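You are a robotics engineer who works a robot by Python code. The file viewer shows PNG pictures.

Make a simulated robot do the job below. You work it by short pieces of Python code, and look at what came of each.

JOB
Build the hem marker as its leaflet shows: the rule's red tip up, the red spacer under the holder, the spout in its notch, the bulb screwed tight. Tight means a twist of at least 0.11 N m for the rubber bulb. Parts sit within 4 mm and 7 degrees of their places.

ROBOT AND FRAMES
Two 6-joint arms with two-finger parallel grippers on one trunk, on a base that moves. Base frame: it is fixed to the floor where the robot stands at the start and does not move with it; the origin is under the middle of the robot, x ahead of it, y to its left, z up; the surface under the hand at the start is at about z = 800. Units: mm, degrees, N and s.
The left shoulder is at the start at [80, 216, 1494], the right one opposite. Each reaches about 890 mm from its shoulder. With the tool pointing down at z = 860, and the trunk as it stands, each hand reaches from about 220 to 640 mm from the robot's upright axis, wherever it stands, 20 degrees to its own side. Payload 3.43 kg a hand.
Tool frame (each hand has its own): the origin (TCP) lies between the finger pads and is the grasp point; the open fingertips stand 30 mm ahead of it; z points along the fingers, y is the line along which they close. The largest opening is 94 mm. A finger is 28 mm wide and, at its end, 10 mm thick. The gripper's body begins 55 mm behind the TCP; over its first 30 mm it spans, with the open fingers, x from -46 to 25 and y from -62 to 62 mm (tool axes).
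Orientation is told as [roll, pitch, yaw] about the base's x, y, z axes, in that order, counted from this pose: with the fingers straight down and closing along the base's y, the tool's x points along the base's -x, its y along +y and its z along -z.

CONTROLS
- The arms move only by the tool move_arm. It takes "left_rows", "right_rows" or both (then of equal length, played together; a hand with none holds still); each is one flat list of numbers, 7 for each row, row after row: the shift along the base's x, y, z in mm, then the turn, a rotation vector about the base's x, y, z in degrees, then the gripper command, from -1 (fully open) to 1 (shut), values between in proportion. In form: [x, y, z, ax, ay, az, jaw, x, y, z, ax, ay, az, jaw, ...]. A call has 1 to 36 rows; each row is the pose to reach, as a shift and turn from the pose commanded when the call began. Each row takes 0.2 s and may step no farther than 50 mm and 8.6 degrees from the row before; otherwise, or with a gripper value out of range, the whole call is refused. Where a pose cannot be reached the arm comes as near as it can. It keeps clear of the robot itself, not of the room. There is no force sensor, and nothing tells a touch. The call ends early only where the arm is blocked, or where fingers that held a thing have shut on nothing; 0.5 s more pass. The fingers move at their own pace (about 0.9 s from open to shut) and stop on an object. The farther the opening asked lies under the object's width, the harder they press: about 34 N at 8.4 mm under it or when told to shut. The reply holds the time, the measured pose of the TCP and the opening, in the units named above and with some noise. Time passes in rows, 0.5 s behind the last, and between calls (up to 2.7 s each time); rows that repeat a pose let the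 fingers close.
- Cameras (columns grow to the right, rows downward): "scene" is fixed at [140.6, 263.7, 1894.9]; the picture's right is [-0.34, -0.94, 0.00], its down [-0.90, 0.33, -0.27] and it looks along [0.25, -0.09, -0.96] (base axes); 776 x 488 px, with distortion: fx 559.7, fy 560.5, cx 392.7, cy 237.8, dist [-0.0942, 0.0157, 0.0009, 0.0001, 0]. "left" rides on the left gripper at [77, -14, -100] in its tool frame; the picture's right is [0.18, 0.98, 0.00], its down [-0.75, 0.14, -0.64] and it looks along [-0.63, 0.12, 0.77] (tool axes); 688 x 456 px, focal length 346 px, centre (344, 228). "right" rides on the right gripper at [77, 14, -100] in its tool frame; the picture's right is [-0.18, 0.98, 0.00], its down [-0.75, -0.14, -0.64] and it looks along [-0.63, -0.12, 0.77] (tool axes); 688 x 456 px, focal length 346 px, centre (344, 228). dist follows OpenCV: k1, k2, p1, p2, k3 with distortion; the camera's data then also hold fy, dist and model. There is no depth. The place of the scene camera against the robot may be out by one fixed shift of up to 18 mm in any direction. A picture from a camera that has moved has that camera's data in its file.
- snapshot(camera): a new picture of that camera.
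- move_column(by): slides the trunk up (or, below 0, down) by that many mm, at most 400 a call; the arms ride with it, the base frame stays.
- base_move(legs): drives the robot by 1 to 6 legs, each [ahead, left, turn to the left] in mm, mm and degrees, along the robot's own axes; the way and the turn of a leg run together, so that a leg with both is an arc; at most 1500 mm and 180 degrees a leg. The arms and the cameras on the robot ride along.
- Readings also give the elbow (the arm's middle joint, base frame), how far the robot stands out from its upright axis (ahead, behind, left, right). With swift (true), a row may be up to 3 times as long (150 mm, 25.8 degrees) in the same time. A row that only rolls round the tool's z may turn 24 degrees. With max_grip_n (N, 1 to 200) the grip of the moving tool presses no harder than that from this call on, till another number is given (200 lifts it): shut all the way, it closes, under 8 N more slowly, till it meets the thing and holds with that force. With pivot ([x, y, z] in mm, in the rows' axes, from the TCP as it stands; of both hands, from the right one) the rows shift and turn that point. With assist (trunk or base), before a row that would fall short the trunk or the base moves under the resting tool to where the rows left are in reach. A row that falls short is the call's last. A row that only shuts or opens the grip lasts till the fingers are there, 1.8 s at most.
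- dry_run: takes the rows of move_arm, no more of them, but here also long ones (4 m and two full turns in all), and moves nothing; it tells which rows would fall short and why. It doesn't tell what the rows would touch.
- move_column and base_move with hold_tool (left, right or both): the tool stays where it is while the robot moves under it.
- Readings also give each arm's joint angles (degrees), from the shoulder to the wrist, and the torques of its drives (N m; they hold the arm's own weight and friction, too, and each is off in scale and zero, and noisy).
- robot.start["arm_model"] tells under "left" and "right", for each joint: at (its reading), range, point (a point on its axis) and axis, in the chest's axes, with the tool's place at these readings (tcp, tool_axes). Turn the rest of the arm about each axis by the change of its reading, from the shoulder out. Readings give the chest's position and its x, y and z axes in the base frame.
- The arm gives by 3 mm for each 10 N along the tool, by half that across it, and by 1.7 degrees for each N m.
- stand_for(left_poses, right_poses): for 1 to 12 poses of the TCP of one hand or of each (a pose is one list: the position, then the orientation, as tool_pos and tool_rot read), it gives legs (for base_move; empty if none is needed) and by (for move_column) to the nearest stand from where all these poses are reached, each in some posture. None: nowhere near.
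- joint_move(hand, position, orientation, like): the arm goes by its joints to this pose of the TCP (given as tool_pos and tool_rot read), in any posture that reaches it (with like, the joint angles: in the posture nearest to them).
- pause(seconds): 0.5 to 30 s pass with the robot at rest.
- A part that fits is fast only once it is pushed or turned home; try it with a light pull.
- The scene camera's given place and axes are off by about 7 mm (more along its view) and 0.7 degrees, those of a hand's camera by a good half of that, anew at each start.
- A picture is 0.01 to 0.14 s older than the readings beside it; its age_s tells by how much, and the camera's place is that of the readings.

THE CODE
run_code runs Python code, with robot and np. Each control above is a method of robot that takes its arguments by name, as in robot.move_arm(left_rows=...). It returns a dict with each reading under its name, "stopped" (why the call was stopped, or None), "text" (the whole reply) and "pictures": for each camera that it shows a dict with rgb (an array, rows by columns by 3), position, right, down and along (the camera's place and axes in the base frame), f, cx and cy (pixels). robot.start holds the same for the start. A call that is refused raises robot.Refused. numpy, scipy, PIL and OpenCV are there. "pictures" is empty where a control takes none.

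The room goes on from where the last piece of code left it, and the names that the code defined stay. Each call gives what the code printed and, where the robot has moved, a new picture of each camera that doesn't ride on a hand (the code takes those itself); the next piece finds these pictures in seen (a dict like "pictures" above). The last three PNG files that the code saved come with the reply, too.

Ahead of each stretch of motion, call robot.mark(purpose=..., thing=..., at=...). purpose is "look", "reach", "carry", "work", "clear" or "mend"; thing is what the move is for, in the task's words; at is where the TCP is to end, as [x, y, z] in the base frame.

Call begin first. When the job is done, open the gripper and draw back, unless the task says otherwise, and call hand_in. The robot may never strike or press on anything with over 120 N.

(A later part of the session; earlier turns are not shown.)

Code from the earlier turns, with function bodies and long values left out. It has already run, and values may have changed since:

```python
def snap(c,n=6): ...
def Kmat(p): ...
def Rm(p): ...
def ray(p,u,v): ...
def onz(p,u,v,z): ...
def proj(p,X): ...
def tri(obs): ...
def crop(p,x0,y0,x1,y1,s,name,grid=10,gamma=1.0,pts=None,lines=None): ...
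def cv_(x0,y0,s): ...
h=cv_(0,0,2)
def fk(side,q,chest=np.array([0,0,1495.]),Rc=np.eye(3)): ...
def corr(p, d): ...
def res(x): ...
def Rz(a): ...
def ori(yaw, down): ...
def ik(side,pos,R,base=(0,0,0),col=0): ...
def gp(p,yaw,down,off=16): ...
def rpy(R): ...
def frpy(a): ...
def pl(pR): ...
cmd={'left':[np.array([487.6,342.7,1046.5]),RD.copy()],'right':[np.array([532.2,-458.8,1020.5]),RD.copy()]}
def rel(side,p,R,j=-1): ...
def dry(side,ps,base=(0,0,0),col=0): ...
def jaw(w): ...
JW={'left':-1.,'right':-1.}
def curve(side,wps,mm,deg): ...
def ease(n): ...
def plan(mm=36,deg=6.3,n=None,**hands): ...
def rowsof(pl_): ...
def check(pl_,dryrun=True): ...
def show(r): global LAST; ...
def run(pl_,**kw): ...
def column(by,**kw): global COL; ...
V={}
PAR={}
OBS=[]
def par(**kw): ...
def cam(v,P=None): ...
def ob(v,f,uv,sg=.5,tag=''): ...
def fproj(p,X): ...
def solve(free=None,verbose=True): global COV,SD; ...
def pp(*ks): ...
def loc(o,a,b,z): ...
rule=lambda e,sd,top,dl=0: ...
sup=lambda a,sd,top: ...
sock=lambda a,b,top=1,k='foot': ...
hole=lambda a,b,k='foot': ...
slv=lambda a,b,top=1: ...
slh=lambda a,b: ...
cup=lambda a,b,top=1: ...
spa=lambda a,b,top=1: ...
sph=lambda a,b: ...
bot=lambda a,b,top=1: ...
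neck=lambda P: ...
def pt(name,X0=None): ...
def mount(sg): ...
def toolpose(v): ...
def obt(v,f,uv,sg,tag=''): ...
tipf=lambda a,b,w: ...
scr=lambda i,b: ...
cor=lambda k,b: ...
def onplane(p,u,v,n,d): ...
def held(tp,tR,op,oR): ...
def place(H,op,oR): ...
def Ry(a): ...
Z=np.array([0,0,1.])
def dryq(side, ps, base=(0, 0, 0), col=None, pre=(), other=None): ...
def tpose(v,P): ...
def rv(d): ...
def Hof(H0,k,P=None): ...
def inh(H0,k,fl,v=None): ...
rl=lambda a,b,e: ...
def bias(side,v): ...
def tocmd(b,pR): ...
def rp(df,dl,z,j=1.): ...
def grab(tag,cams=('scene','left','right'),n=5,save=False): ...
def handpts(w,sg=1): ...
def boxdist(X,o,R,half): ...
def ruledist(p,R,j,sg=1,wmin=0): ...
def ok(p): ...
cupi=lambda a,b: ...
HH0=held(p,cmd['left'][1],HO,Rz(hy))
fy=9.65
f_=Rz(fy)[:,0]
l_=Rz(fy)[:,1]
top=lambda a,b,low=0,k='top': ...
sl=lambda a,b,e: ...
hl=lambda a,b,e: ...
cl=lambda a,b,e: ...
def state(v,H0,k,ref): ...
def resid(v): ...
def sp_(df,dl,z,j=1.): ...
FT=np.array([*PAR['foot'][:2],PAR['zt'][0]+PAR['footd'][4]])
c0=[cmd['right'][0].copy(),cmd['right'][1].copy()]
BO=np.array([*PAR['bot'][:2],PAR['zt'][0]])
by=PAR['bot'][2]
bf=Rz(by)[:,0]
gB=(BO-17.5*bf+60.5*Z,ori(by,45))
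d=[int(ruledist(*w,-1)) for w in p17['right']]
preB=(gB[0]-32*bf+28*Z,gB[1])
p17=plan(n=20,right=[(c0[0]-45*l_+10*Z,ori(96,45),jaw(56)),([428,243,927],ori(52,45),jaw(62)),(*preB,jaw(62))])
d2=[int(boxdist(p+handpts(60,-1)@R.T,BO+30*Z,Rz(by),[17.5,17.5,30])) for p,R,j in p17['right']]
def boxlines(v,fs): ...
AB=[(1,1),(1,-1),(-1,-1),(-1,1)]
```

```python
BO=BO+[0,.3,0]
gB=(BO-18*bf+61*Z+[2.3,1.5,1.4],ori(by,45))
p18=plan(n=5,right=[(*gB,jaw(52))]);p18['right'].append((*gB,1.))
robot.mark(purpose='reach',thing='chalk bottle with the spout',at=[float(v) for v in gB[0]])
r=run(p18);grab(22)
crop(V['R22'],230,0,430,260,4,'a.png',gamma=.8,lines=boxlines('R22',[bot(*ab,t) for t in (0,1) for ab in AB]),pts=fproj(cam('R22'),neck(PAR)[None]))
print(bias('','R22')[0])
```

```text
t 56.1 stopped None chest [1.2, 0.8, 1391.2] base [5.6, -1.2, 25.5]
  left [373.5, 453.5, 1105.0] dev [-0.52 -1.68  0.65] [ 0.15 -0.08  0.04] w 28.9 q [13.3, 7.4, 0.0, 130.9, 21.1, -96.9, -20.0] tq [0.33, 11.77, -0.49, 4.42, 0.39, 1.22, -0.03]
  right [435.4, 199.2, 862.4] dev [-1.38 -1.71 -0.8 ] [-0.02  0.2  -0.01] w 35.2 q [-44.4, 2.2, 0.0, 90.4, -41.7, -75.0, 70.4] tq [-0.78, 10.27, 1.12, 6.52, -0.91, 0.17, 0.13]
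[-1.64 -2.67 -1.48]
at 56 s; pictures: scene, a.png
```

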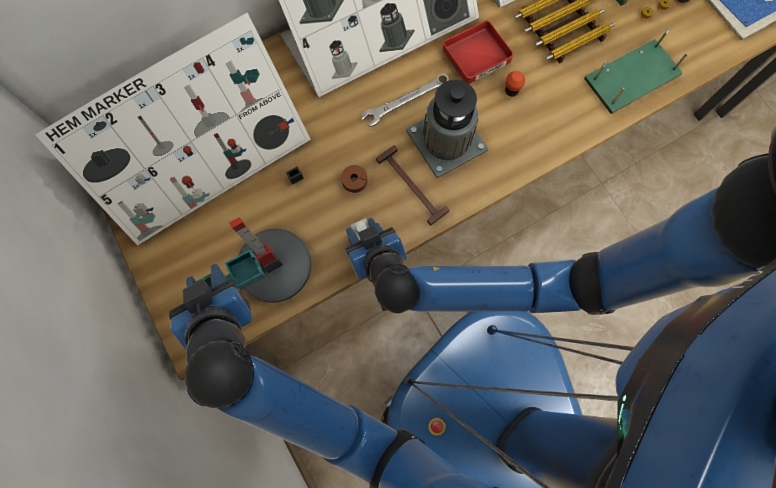

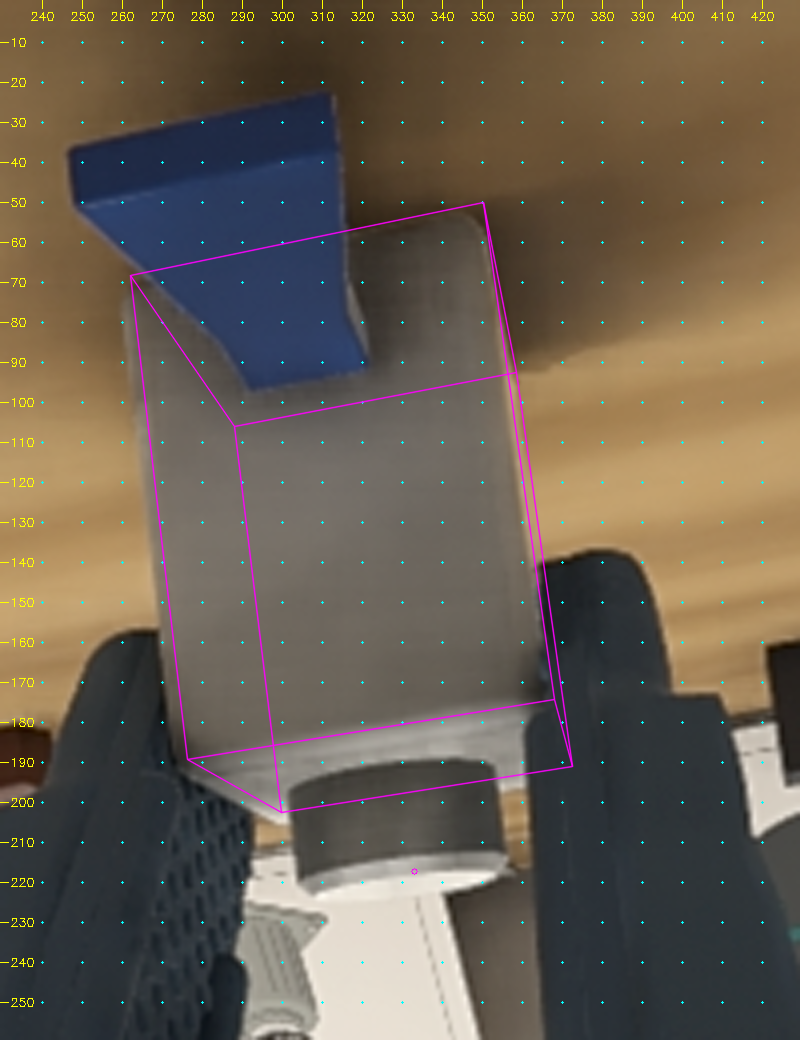

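```python
HB0=held(cmd['right'][0]+[-1.6,-1.9,-1.3],cmd['right'][1],BO,Rz(by));HB0[0][1]=0;print(HB0)
TOP=np.r_[PAR['top'][:2],PAR['topz']];HH=Hof(HH0,'hh')
bL=(np.array([-.6,-1.8,0.]),np.eye(3))
def hp_(df,dl,z,j=1.,yaw=9.55): return (*tocmd(bL,place(HH,TOP+df*f_+dl*l_+z*Z,Rz(yaw))),j)
p19=plan(n=13,left=[hp_(-40,50,6),hp_(-12,15,11),hp_(0,0,4)],right=[(cmd['right'][0]+[2,0,40],ori(8,45)),([492,216,1068],ori(50,45))])
for s_ in p19:p19[s_].append(p19[s_][-1])
check(p19);print(np.array([Rz(fy).T@(p+R@HH[0]-TOP) for p,R,j in p19['left']]).round().tolist())
if ok(p19):
    robot.mark(purpose='carry',thing='holder (left hand) and chalk bottle (right hand)',at=[float(v) for v in place(HH,FT+54*Z,Rz(fy))[0]])
    r=run(p19);grab(23,save=True)
    crop(V['L23'],310,0,420,90,10,'a.png',gamma=.6)
```

```text
(array([30.95,  0.  , 55.46]), array([[-0.71,  0.  , -0.71],
       [-0.  ,  1.  ,  0.  ],
       [ 0.71, -0.  , -0.71]]))
left 14 rows step 13.8 0.3 D 341.0 364.0 j1 -3.0 13.0 bend [ 97  99 101 103 104 105 105 105 104 104 103 102 102 102]
right 14 rows step 22.7 5.7 D 395.0 529.0 j1 -44.0 -23.0 bend [75 76 78 78 79 79 80 80 81 82 83 84 85 85]
every row is in reach
[[-59.0, 79.0, -44.0], [-58.0, 77.0, -35.0], [-55.0, 73.0, -23.0], [-51.0, 68.0, -11.0], [-47.0, 62.0, -1.0], [-41.0, 55.0, 5.0], [-36.0, 47.0, 7.0], [-28.0, 38.0, 9.0], [-20.0, 27.0, 10.0], [-12.0, 17.0, 11.0], [-5.0, 9.0, 9.0], [-1.0, 4.0, 5.0], [1.0, 2.0, 4.0], [1.0, 2.0, 4.0]]
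t 59.2 stopped None chest [1.2, 0.8, 1391.3] base [5.6, -1.2, 25.5]
  left [444.3, 386.8, 1156.2] dev [-2.48 -0.95  0.17] [0.34 0.03 0.03] w 28.9 q [-3.3, 17.4, 0.0, 129.3, 9.1, -102.2, -7.5] tq [0.47, 12.9, -0.35, 3.51, 0.27, 1.28, -0.04]
  right [489.3, 214.5, 1066.9] dev [-2.7 -1.5 -1.1] [-0.06  0.24 -0.06] w 35.2 q [-23.0, 7.4, 0.0, 122.7, 1.1, -85.2, -1.0] tq [-0.18, 10.06, 1.28, 7.24, -0.06, 0.84, 0.3]
at 59 s; pictures: scene, left.png, right.png, a.png
```

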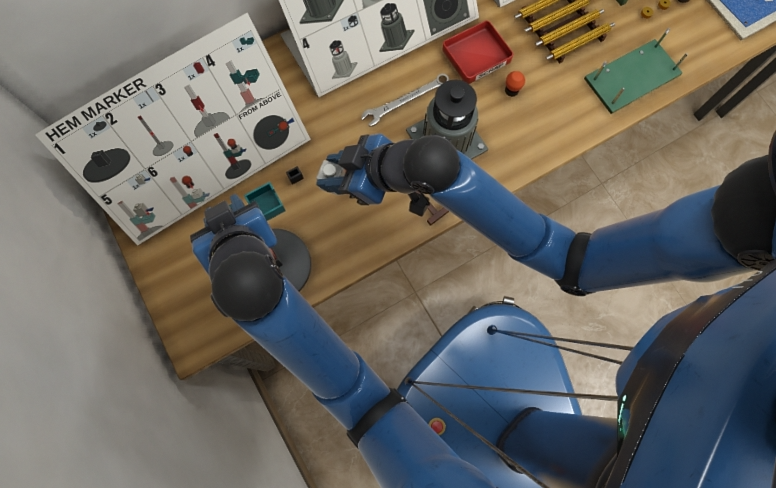

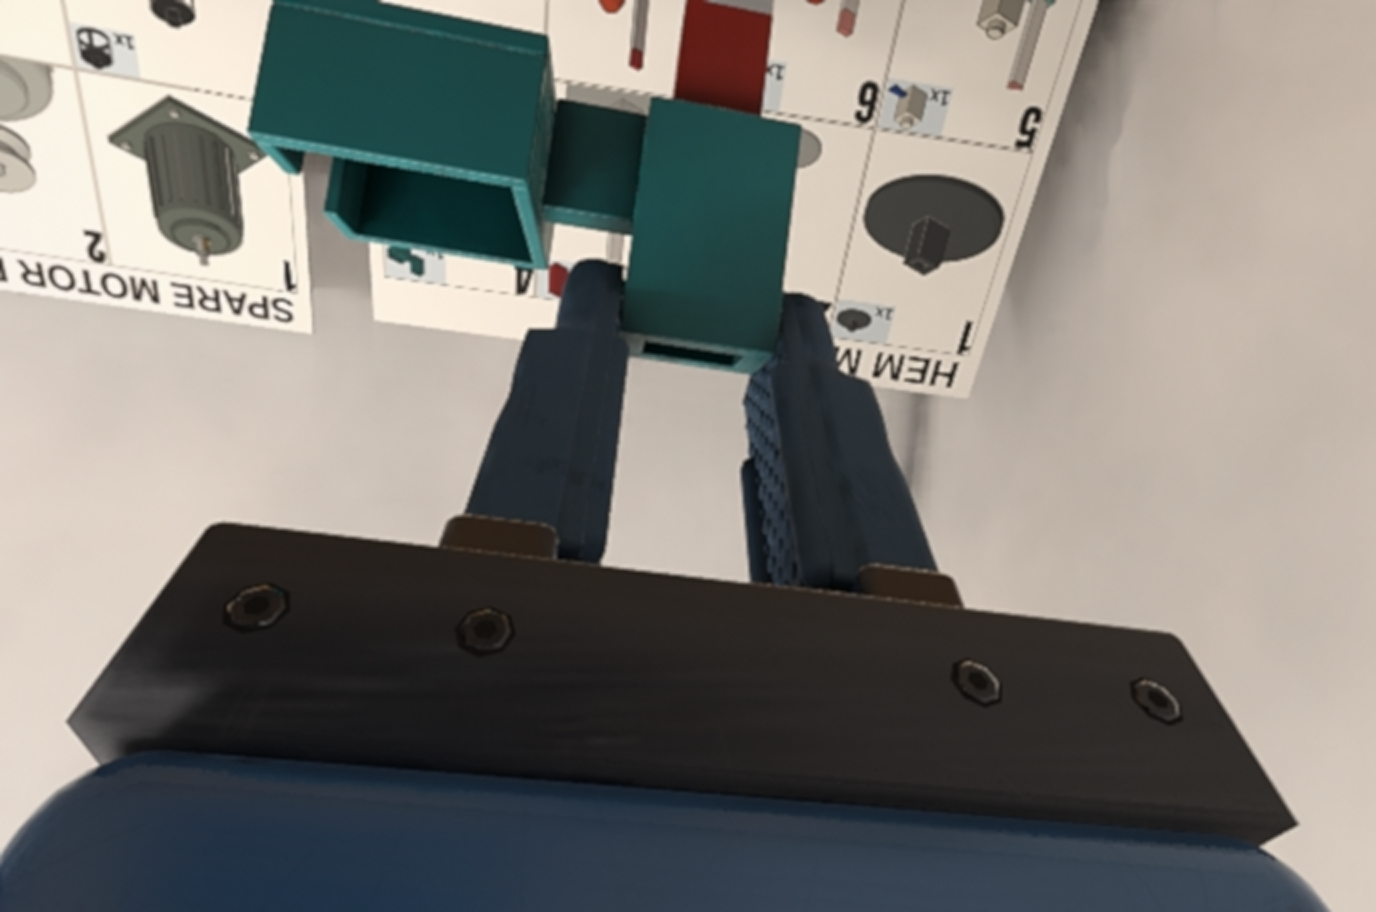

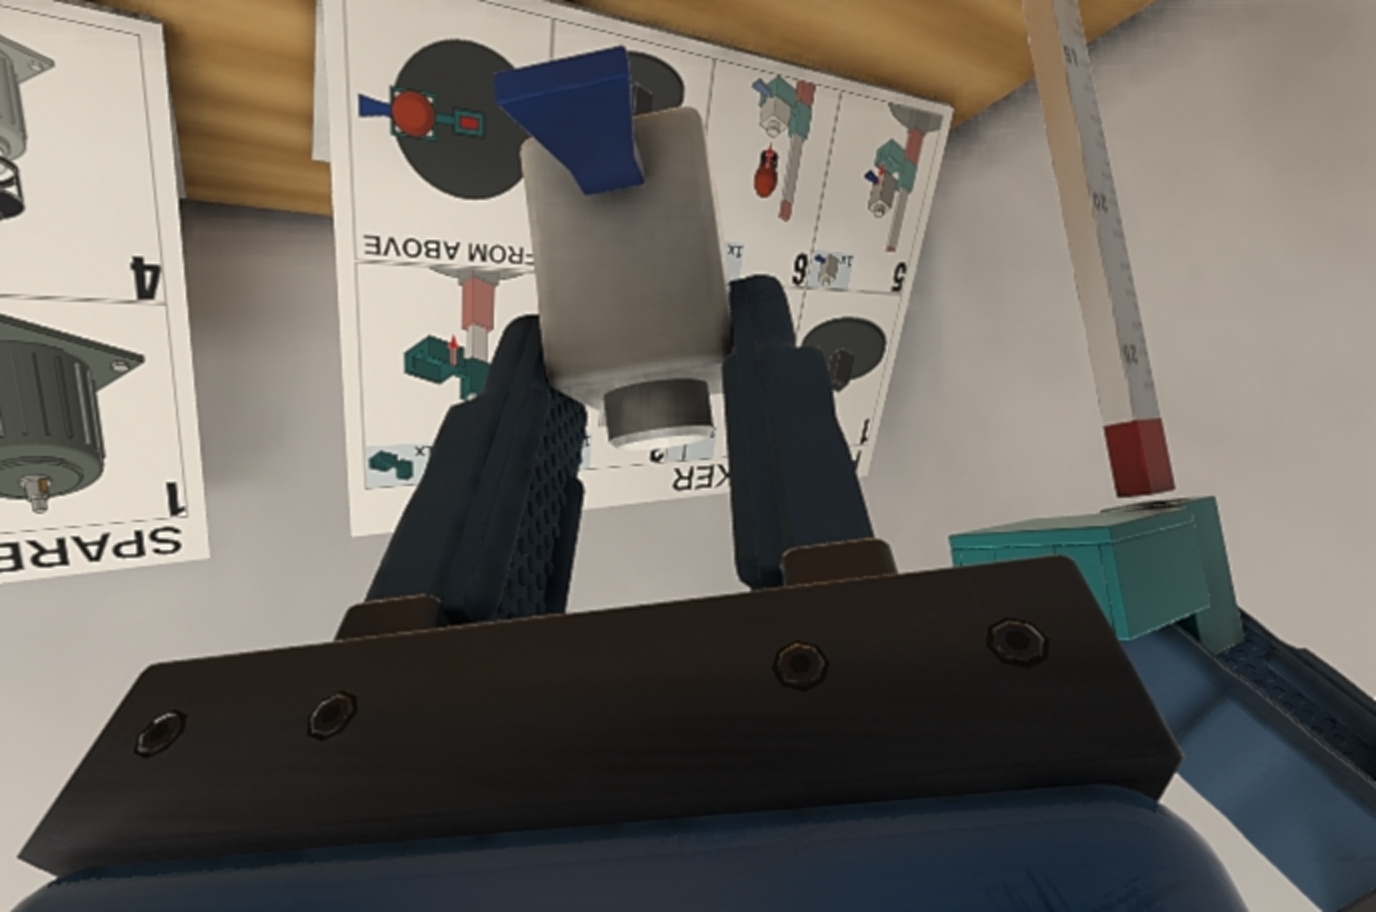

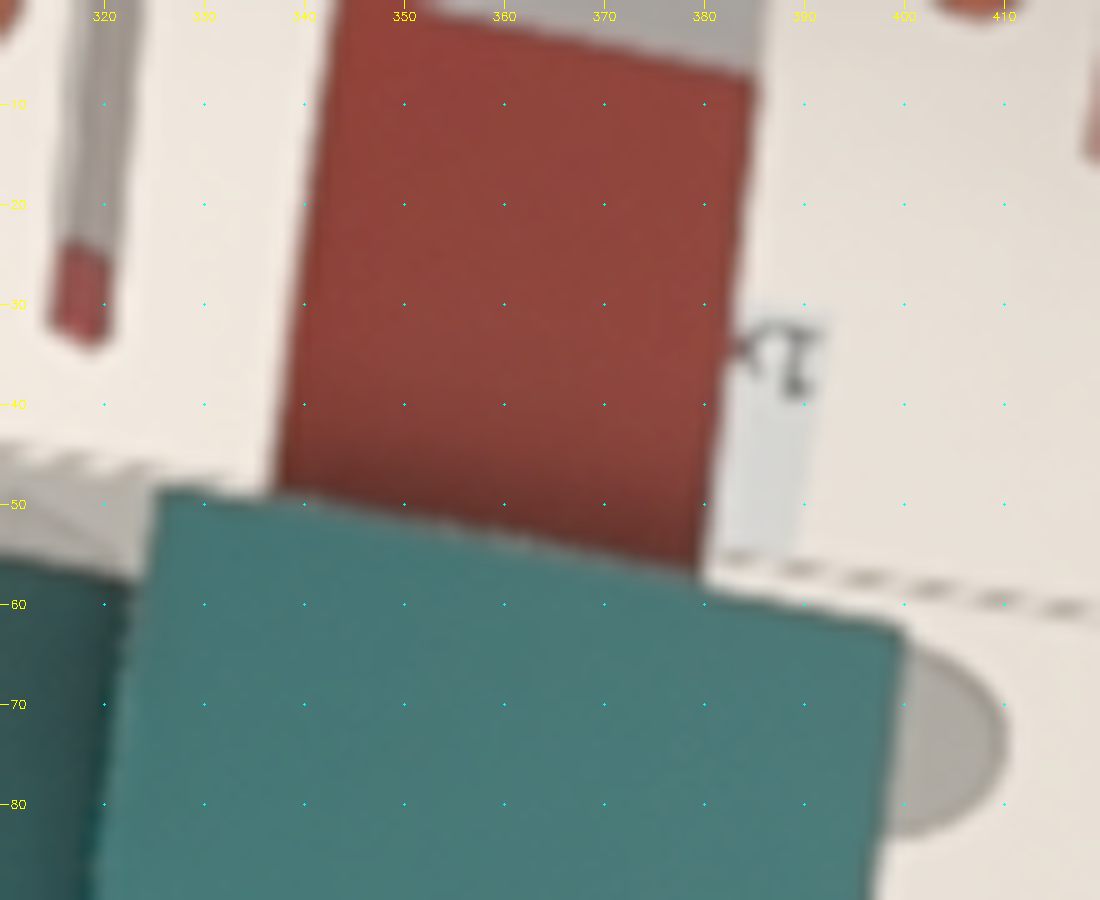

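```python
crop(V['R23'],465,200,630,330,9,'b.png',gamma=.7)
```

```text
at 59 s; pictures: b.png
```

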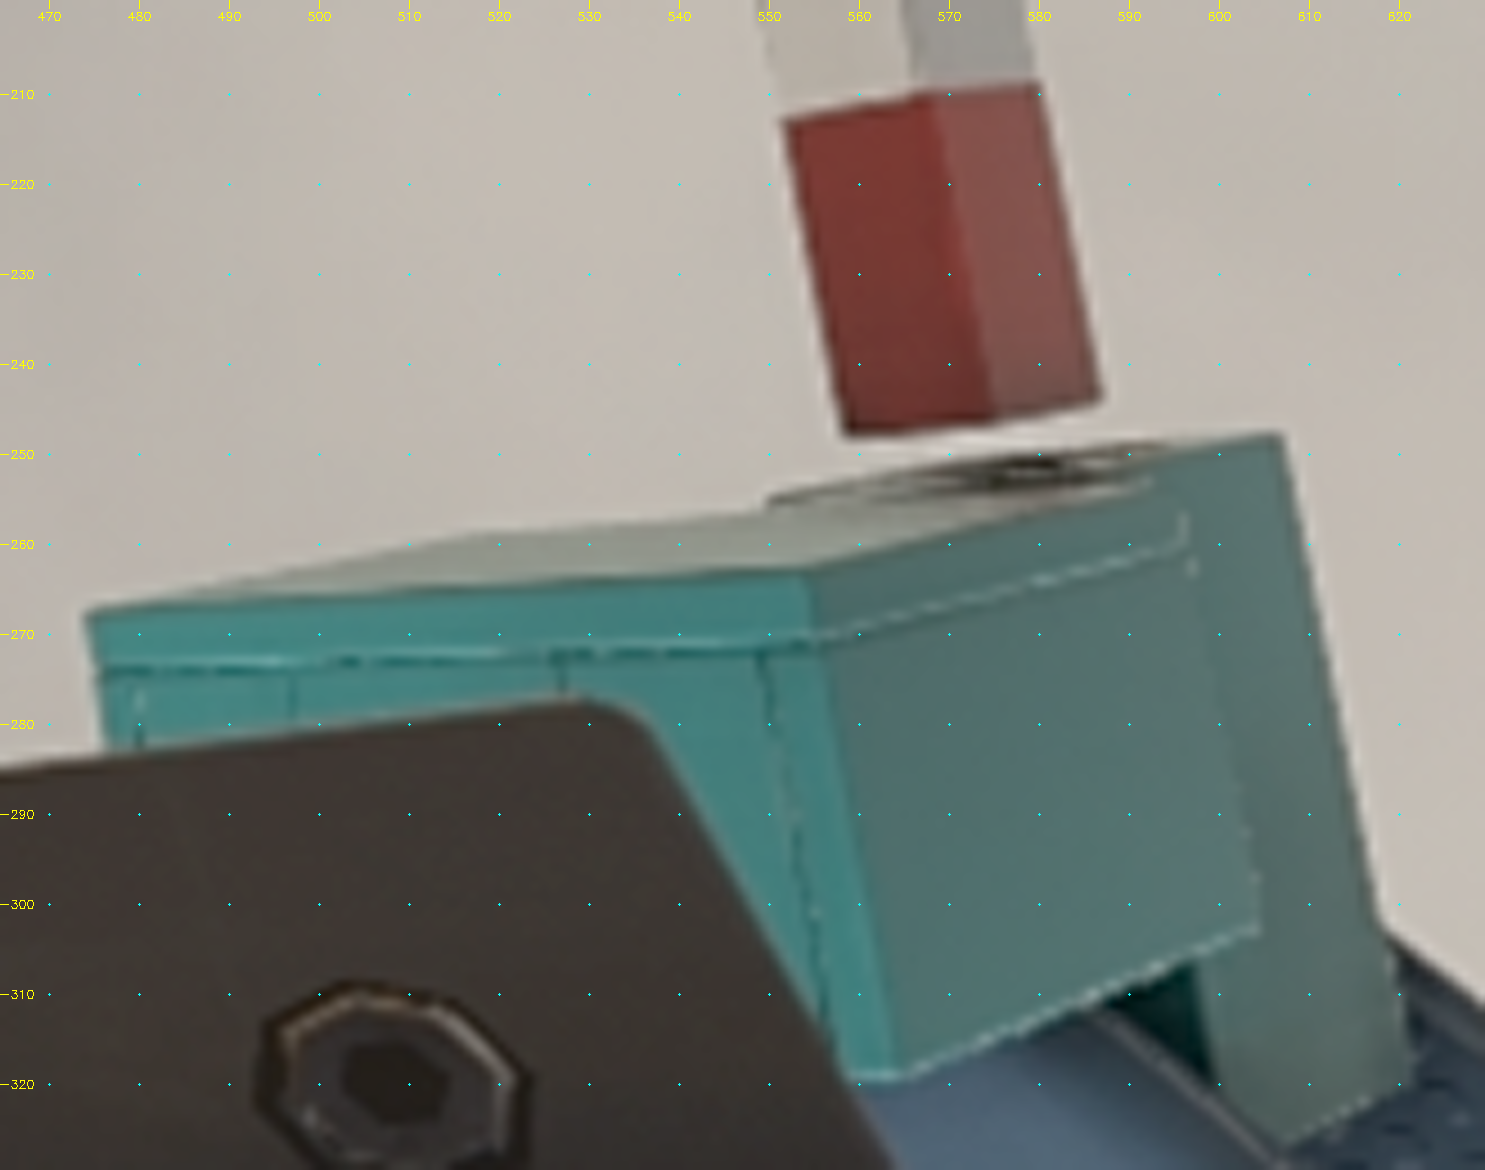

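```python
par(top2=(PAR['top'],[.6,.6,.5]))
T2=lambda a,b,low=0:top(a,b,low,'top2')
c=cv_(465,200,9)
for f,q in [(T2(1,-1,1),(779,119)),(T2(-1,-1,1),(935,90)),(T2(-1,1,1),(1043,80)),(T2(1,-1),(842,439)),(T2(-1,1),(1106,400))]: ob('R23',f,c(*q),.35,str(q))
for f,q in [(hl(1,-1,0),(766,496)),(hl(-1,1,0),(1284,431)),(cl(1,-1,0),(82,609)),(cl(-1,-1,0),(808,565)),(cl(-1,-1,1),(898,1081)),(hl(-1,1,1),(1418,1078))]: ob('R23',inh(HH0,'hh',f,'L23'),c(*q),.35,str(q))
c=cv_(310,0,10)
ob('L23',T2(-1,1,1),c(762,77),.3);ob('L23',T2(-1,-1),c(271,490),.5);ob('L23',T2(-1,1),c(703,570),.5)
ob('L23',pt('leafTL'),h(969,399),.7);ob('L23',pt('leafTR'),h(374,320),.7);ob('R23',pt('leafTR'),h(352,536),.7);ob('R23',pt('leafL'),h(955,106),.8)
solve(['nL23','nR23','top2','topz','topd','hh','holdd','leafTL','leafTR','nL16','nR16'],False)
TOP=np.r_[PAR['top2'][:2],PAR['topz']];print(TOP,PAR['top2']);HH=state('L23',HH0,'hh',TOP);resid('L23');resid('R23')
```

```text
[ 457.51  387.26 1093.3 ] [457.51 387.26   9.18]
L23 offset f,l,z [-1.86  1.19  3.79] rpy [0.34 0.15 9.82] bias [-1.92 -1.68 -0.18]
L23 [[-0.2, -0.1], [0.2, 3.2], [-0.4, 3.5], [0.0, -0.1], [-0.0, 0.2]]
R23 [[0.6, -0.4], [-0.4, -0.1], [0.1, 0.1], [0.4, -0.4], [0.1, -0.2], [0.1, 0.4], [0.0, 0.2], [0.2, 0.6], [-0.3, 0.8], [0.1, -0.3], [-0.6, 0.0], [0.0, -0.1], [-0.9, -0.7]]
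at 59 s; pictures: none, as the robot has not moved
```

```python
OBS[:]=[o for o in OBS if not(o[0]=='L23' and o[4] in ('(271, 490)','(703, 570)'))]
c=cv_(310,0,10);ob('L23',T2(-1,-1,.065),c(271,490),.4);ob('L23',T2(-1,1,.065),c(703,570),.4)
solve(['nL23','nR23','top2','topz','topd','hh','holdd','leafTL','leafTR','nL16','nR16'],False)
TOP=np.r_[PAR['top2'][:2],PAR['topz']];HH=state('L23',HH0,'hh',TOP);resid('L23')
bL=bias('','L23')
r=run({'left':[hp_(-.3,.2,3),hp_(0,0,2.2),hp_(0,0,1.7),hp_(0,0,1.5)]});grab(24)
crop(V['L24'],310,0,420,90,10,'a.png',gamma=.6);crop(V['R24'],465,200,630,330,9,'b.png',gamma=.7)
```

```text
L23 offset f,l,z [-1.86  1.23  3.75] rpy [0.34 0.15 9.82] bias [-1.92 -1.68 -0.22]
L23 [[-0.2, -0.1], [0.1, 3.3], [-0.5, 3.6], [0.0, -0.1], [-0.0, 0.2], [0.5, -0.2], [-0.1, 0.1]]
t 60.3 stopped None chest [1.4, 0.7, 1391.3] base [5.6, -1.2, 25.5]
  left [446.9, 383.9, 1154.6] dev [-1.7  -3.31  0.86] [ 0.18  0.06 -0.09] w 28.9 q [-3.3, 17.2, 0.0, 128.8, 9.8, -101.6, -7.4] tq [-0.45, 12.8, -0.69, 3.78, 0.04, 1.34, -0.01]
  right [489.3, 214.3, 1066.7] dev [-2.7 -1.7 -1.3] [-0.18  0.25 -0.13] w 35.2 q [-23.0, 7.3, 0.0, 122.7, 1.1, -85.2, -0.9] tq [-0.32, 10.97, 1.36, 6.74, -0.04, 0.95, 0.26]
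at 60 s; pictures: scene, a.png, b.png
```

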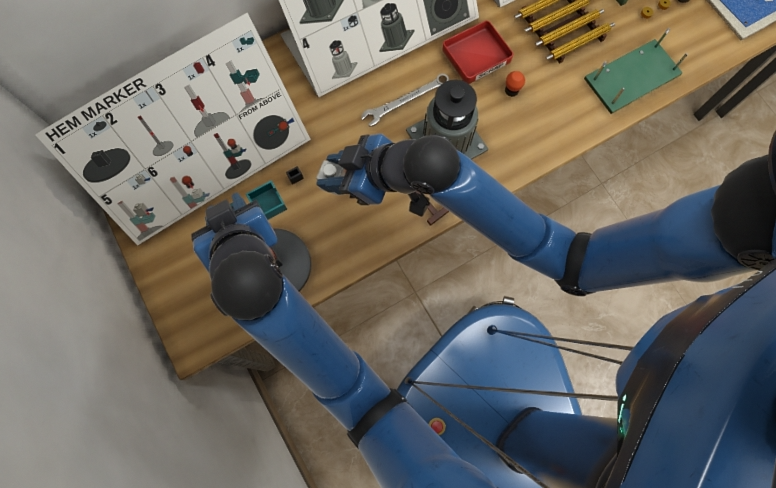

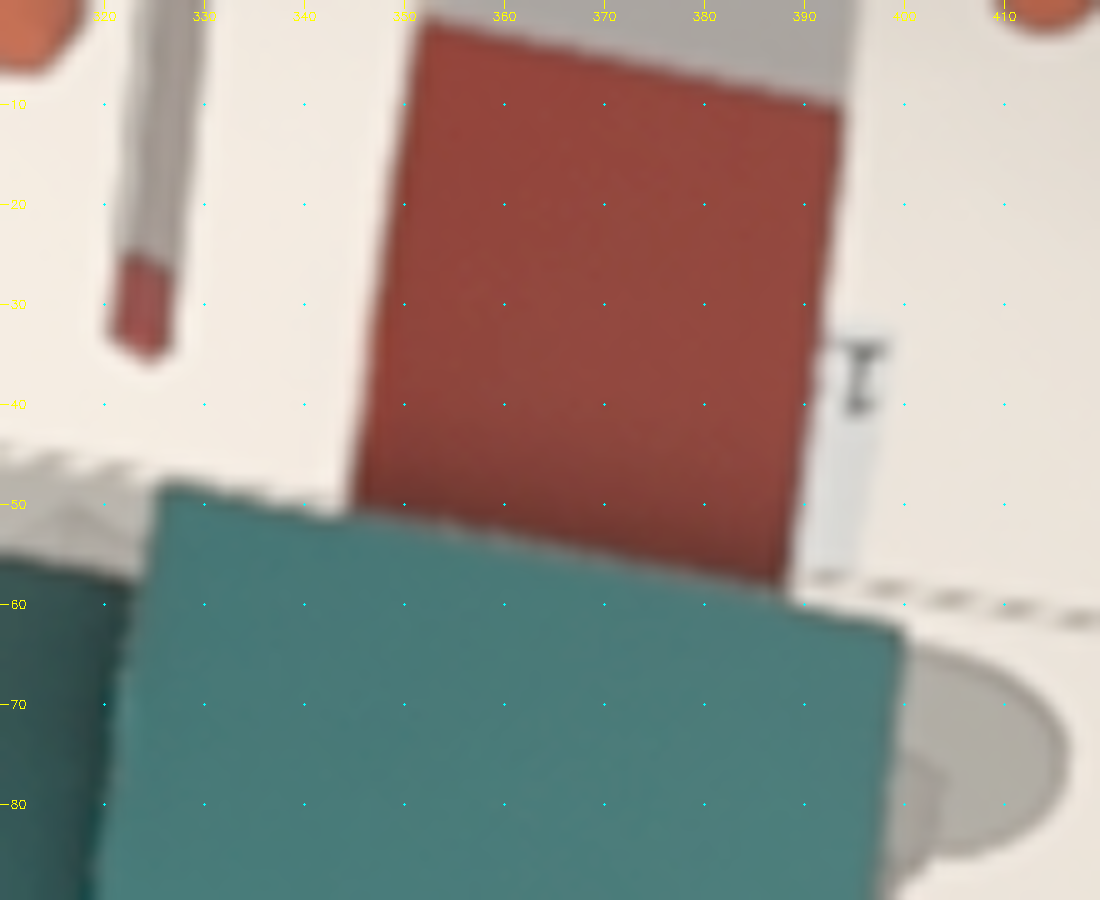

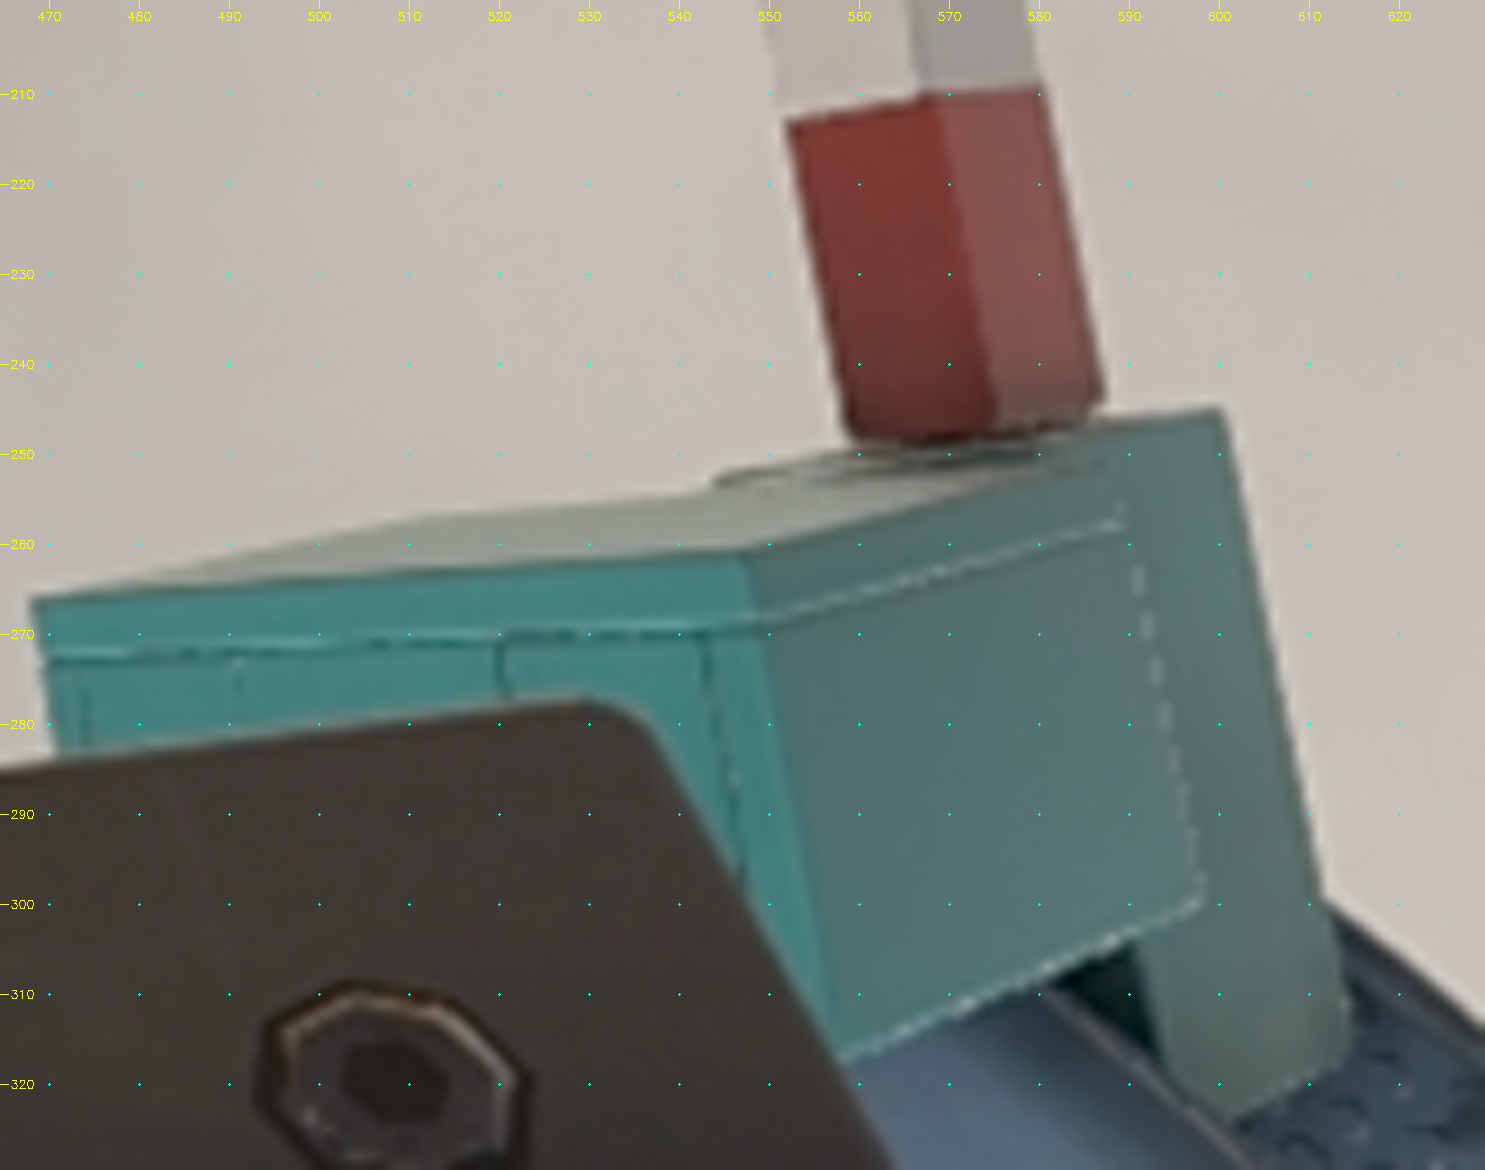

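```python
r=robot.pause(seconds=0.8);show(r);grab(25)
crop(V['L25'],310,0,420,90,10,'a.png',gamma=.6);crop(V['R25'],465,200,630,330,9,'b.png',gamma=.7)
```

```text
t 61.1 stopped None chest [1.4, 0.8, 1391.2] base [5.6, -1.2, 25.5]
  left [449.1, 386.1, 1153.6] dev [ 0.5  -1.11 -0.14] [ 0.18  0.06 -0.09] w 28.9 q [-3.2, 17.3, 0.0, 128.6, 9.8, -101.5, -7.4] tq [0.23, 14.01, -0.54, 3.85, 0.16, 1.31, -0.09]
  right [489.4, 214.4, 1066.7] dev [-2.6 -1.6 -1.3] [-0.18  0.25 -0.13] w 35.2 q [-23.0, 7.3, 0.0, 122.7, 1.1, -85.2, -0.9] tq [-0.55, 10.63, 1.58, 6.12, -0.03, 0.81, 0.19]
at 61 s; pictures: scene, a.png, b.png
```

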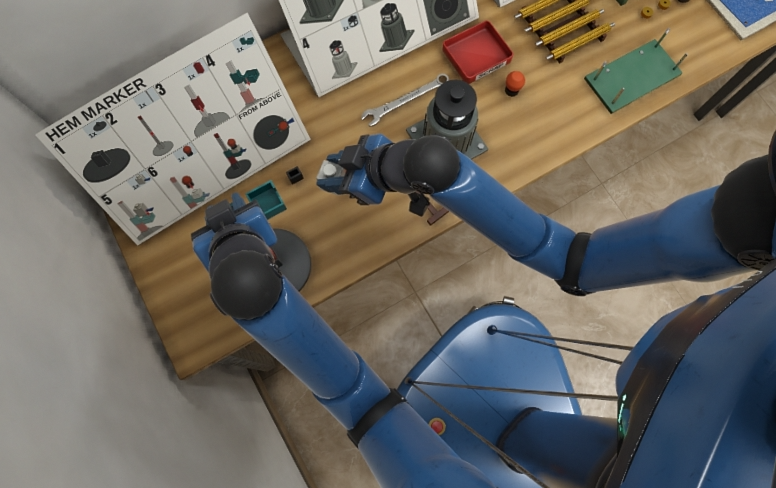

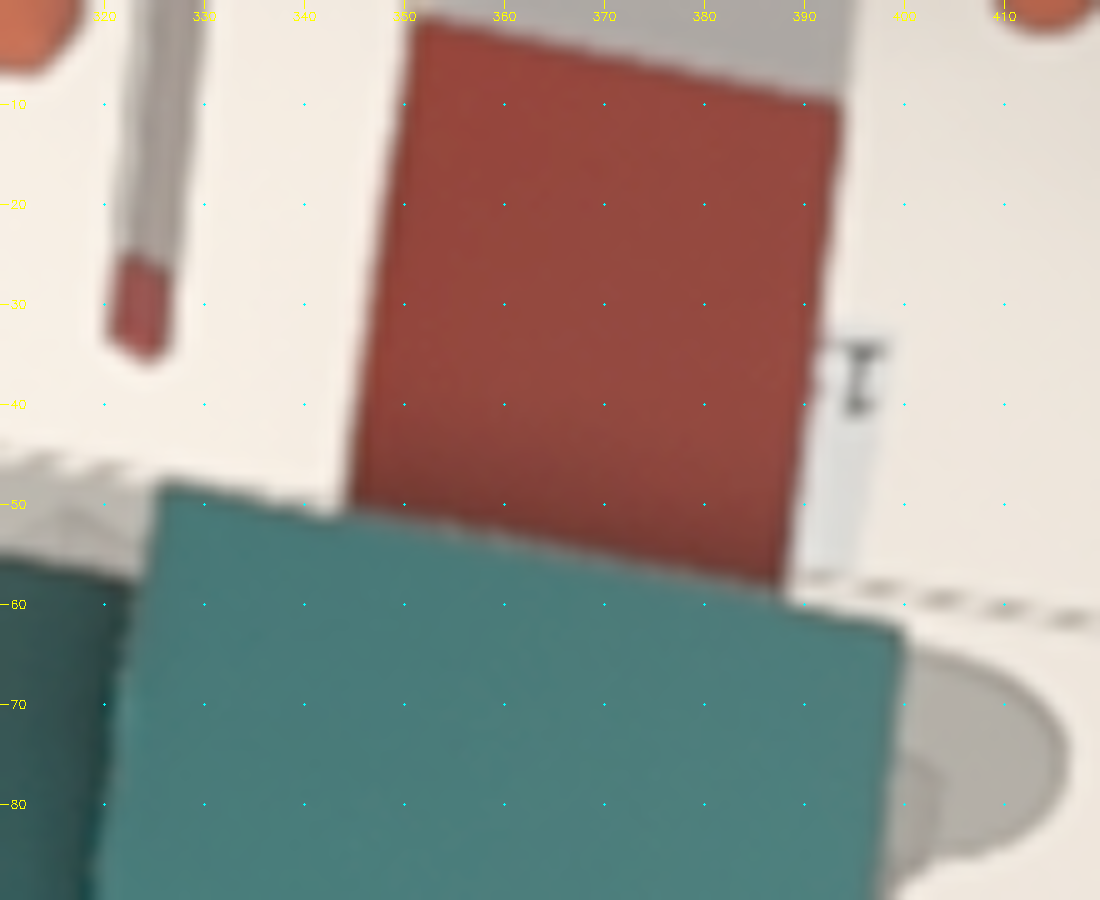

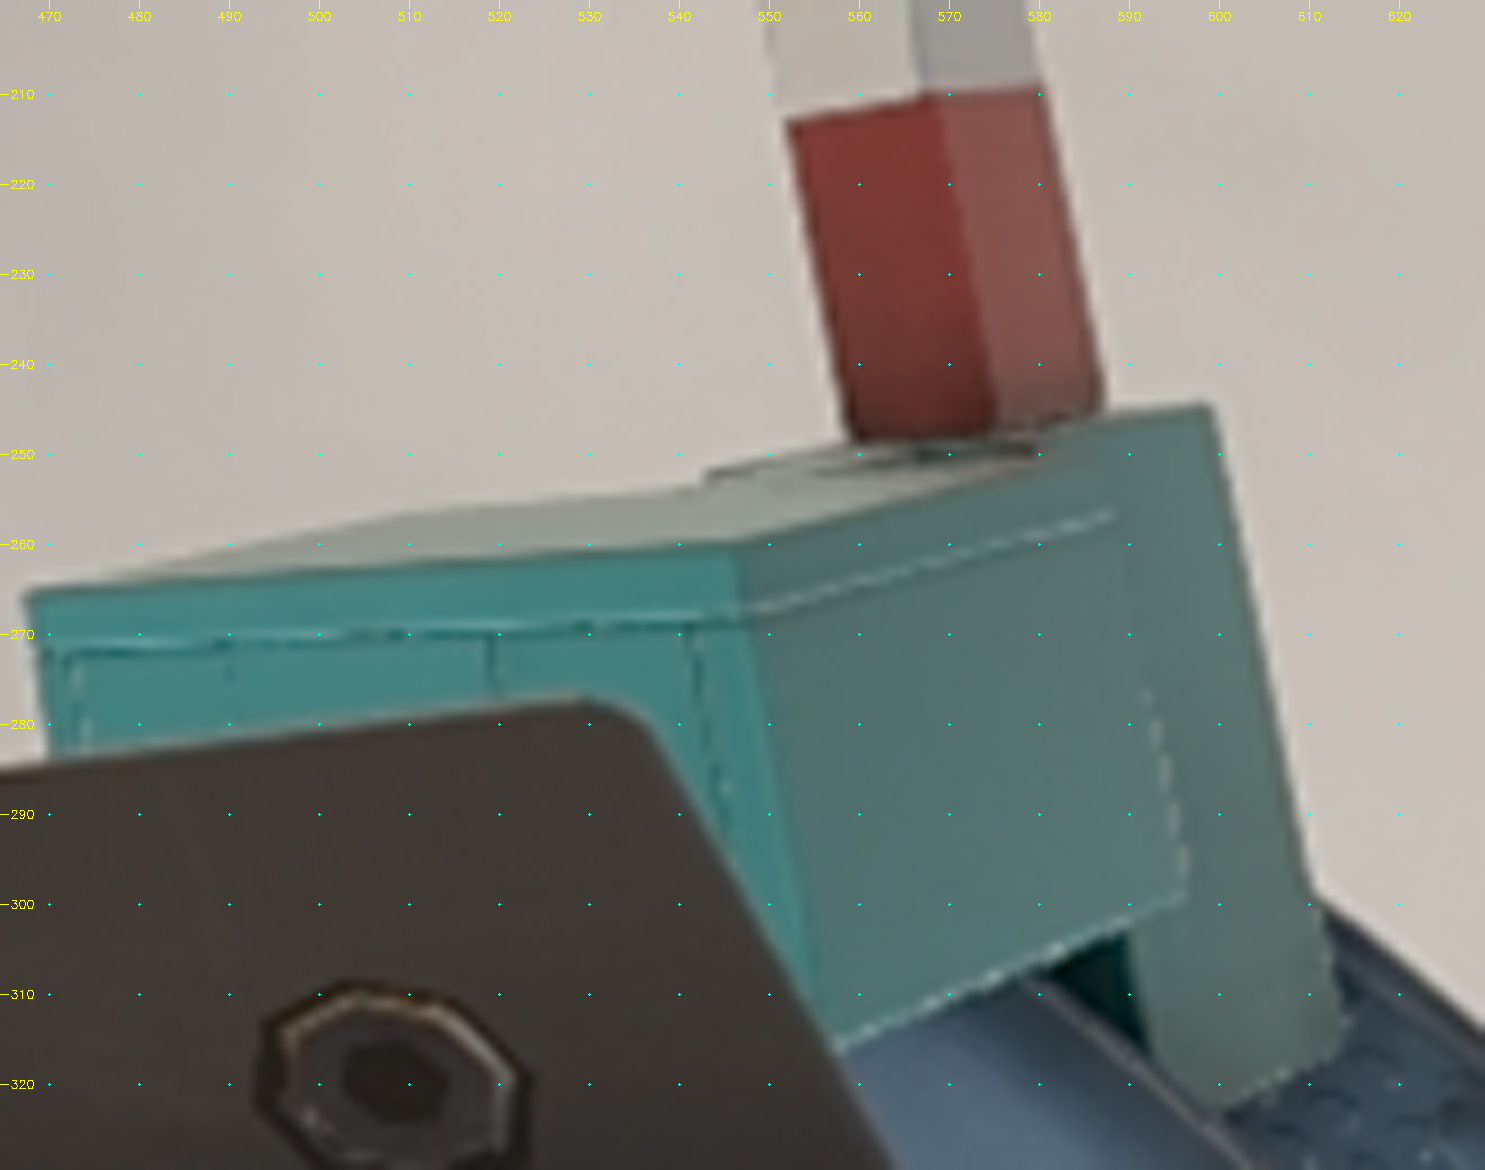

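```python
OBS[:]=[o for o in OBS if not(o[0]=='L23' and o[3]==.5)]
c=cv_(465,200,9)
for f,q in [(T2(1,-1,1),(783,119)),(T2(-1,-1,1),(939,90)),(T2(-1,1,1),(1046,80)),(T2(1,-1),(846,439)),(T2(-1,1),(1109,400))]: ob('R25',f,c(*q),.35,str(q))
for f,q in [(hl(1,-1,0),(703,472)),(hl(-1,1,0),(1211,401)),(cl(1,-1,0),(21,591)),(cl(-1,-1,0),(737,542)),(hl(-1,1,1),(1346,1043))]: ob('R25',inh(HH0,'hh',f,'L25'),c(*q),.35,str(q))
c=cv_(310,0,10)
ob('L25',T2(-1,1,1),c(846,104),.3);ob('L25',T2(-1,-1,1),c(413,14),.3)
solve(['nL23','nR23','nL25','nR25','top2','topz','topd','hh','holdd'],False)
TOP=np.r_[PAR['top2'][:2],PAR['topz']];state('L23',HH0,'hh',TOP);HH=state('L25',HH0,'hh',TOP);resid('L25');resid('R25')
```

```text
L23 offset f,l,z [-1.89  1.23  3.66] rpy [0.35 0.1  9.8 ] bias [-1.97 -1.59 -0.26]
L25 offset f,l,z [ 0.89 -1.57  1.05] rpy [-0.14  0.05  9.23] bias [-0.74 -2.75 -0.6 ]
L25 [[-0.4, 0.1], [0.2, -0.0]]
R25 [[0.3, -0.3], [-0.7, 0.0], [0.1, 0.2], [0.2, -0.2], [0.1, 0.0], [0.0, 0.0], [0.3, 0.1], [0.3, 0.2], [-0.2, 0.1], [-0.3, -0.1]]
at 61 s; pictures: none, as the robot has not moved
```

```python
def nudge(side,*ds,j=None):
    c0=cmd[side];return run({side:[(c0[0]+d[0]*f_+d[1]*l_+d[2]*Z,c0[1],JW[side] if j is None else j) for d in ds]})
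r=nudge('left',(-.4,.7,.1),(-.6,1.05,.1),(-.65,1.1,0));grab(26)
crop(V['L26'],310,0,420,90,10,'a.png',gamma=.6);crop(V['R26'],465,200,630,330,9,'b.png',gamma=.7)
```

```text
t 61.9 stopped None chest [1.3, 0.7, 1391.3] base [5.6, -1.2, 25.5]
  left [447.1, 386.5, 1154.2] dev [-0.68 -1.69  0.46] [ 0.04  0.03 -0.13] w 28.9 q [-3.0, 17.4, 0.0, 128.7, 10.1, -101.6, -7.6] tq [-0.07, 13.86, -0.32, 4.11, 0.15, 1.23, -0.12]
  right [489.3, 214.4, 1066.7] dev [-2.7 -1.6 -1.3] [-0.18  0.25 -0.13] w 35.2 q [-23.0, 7.3, 0.0, 122.7, 1.1, -85.2, -0.9] tq [-0.92, 10.26, 1.26, 6.21, 0.01, 0.89, 0.21]
at 62 s; pictures: scene, a.png, b.png
```

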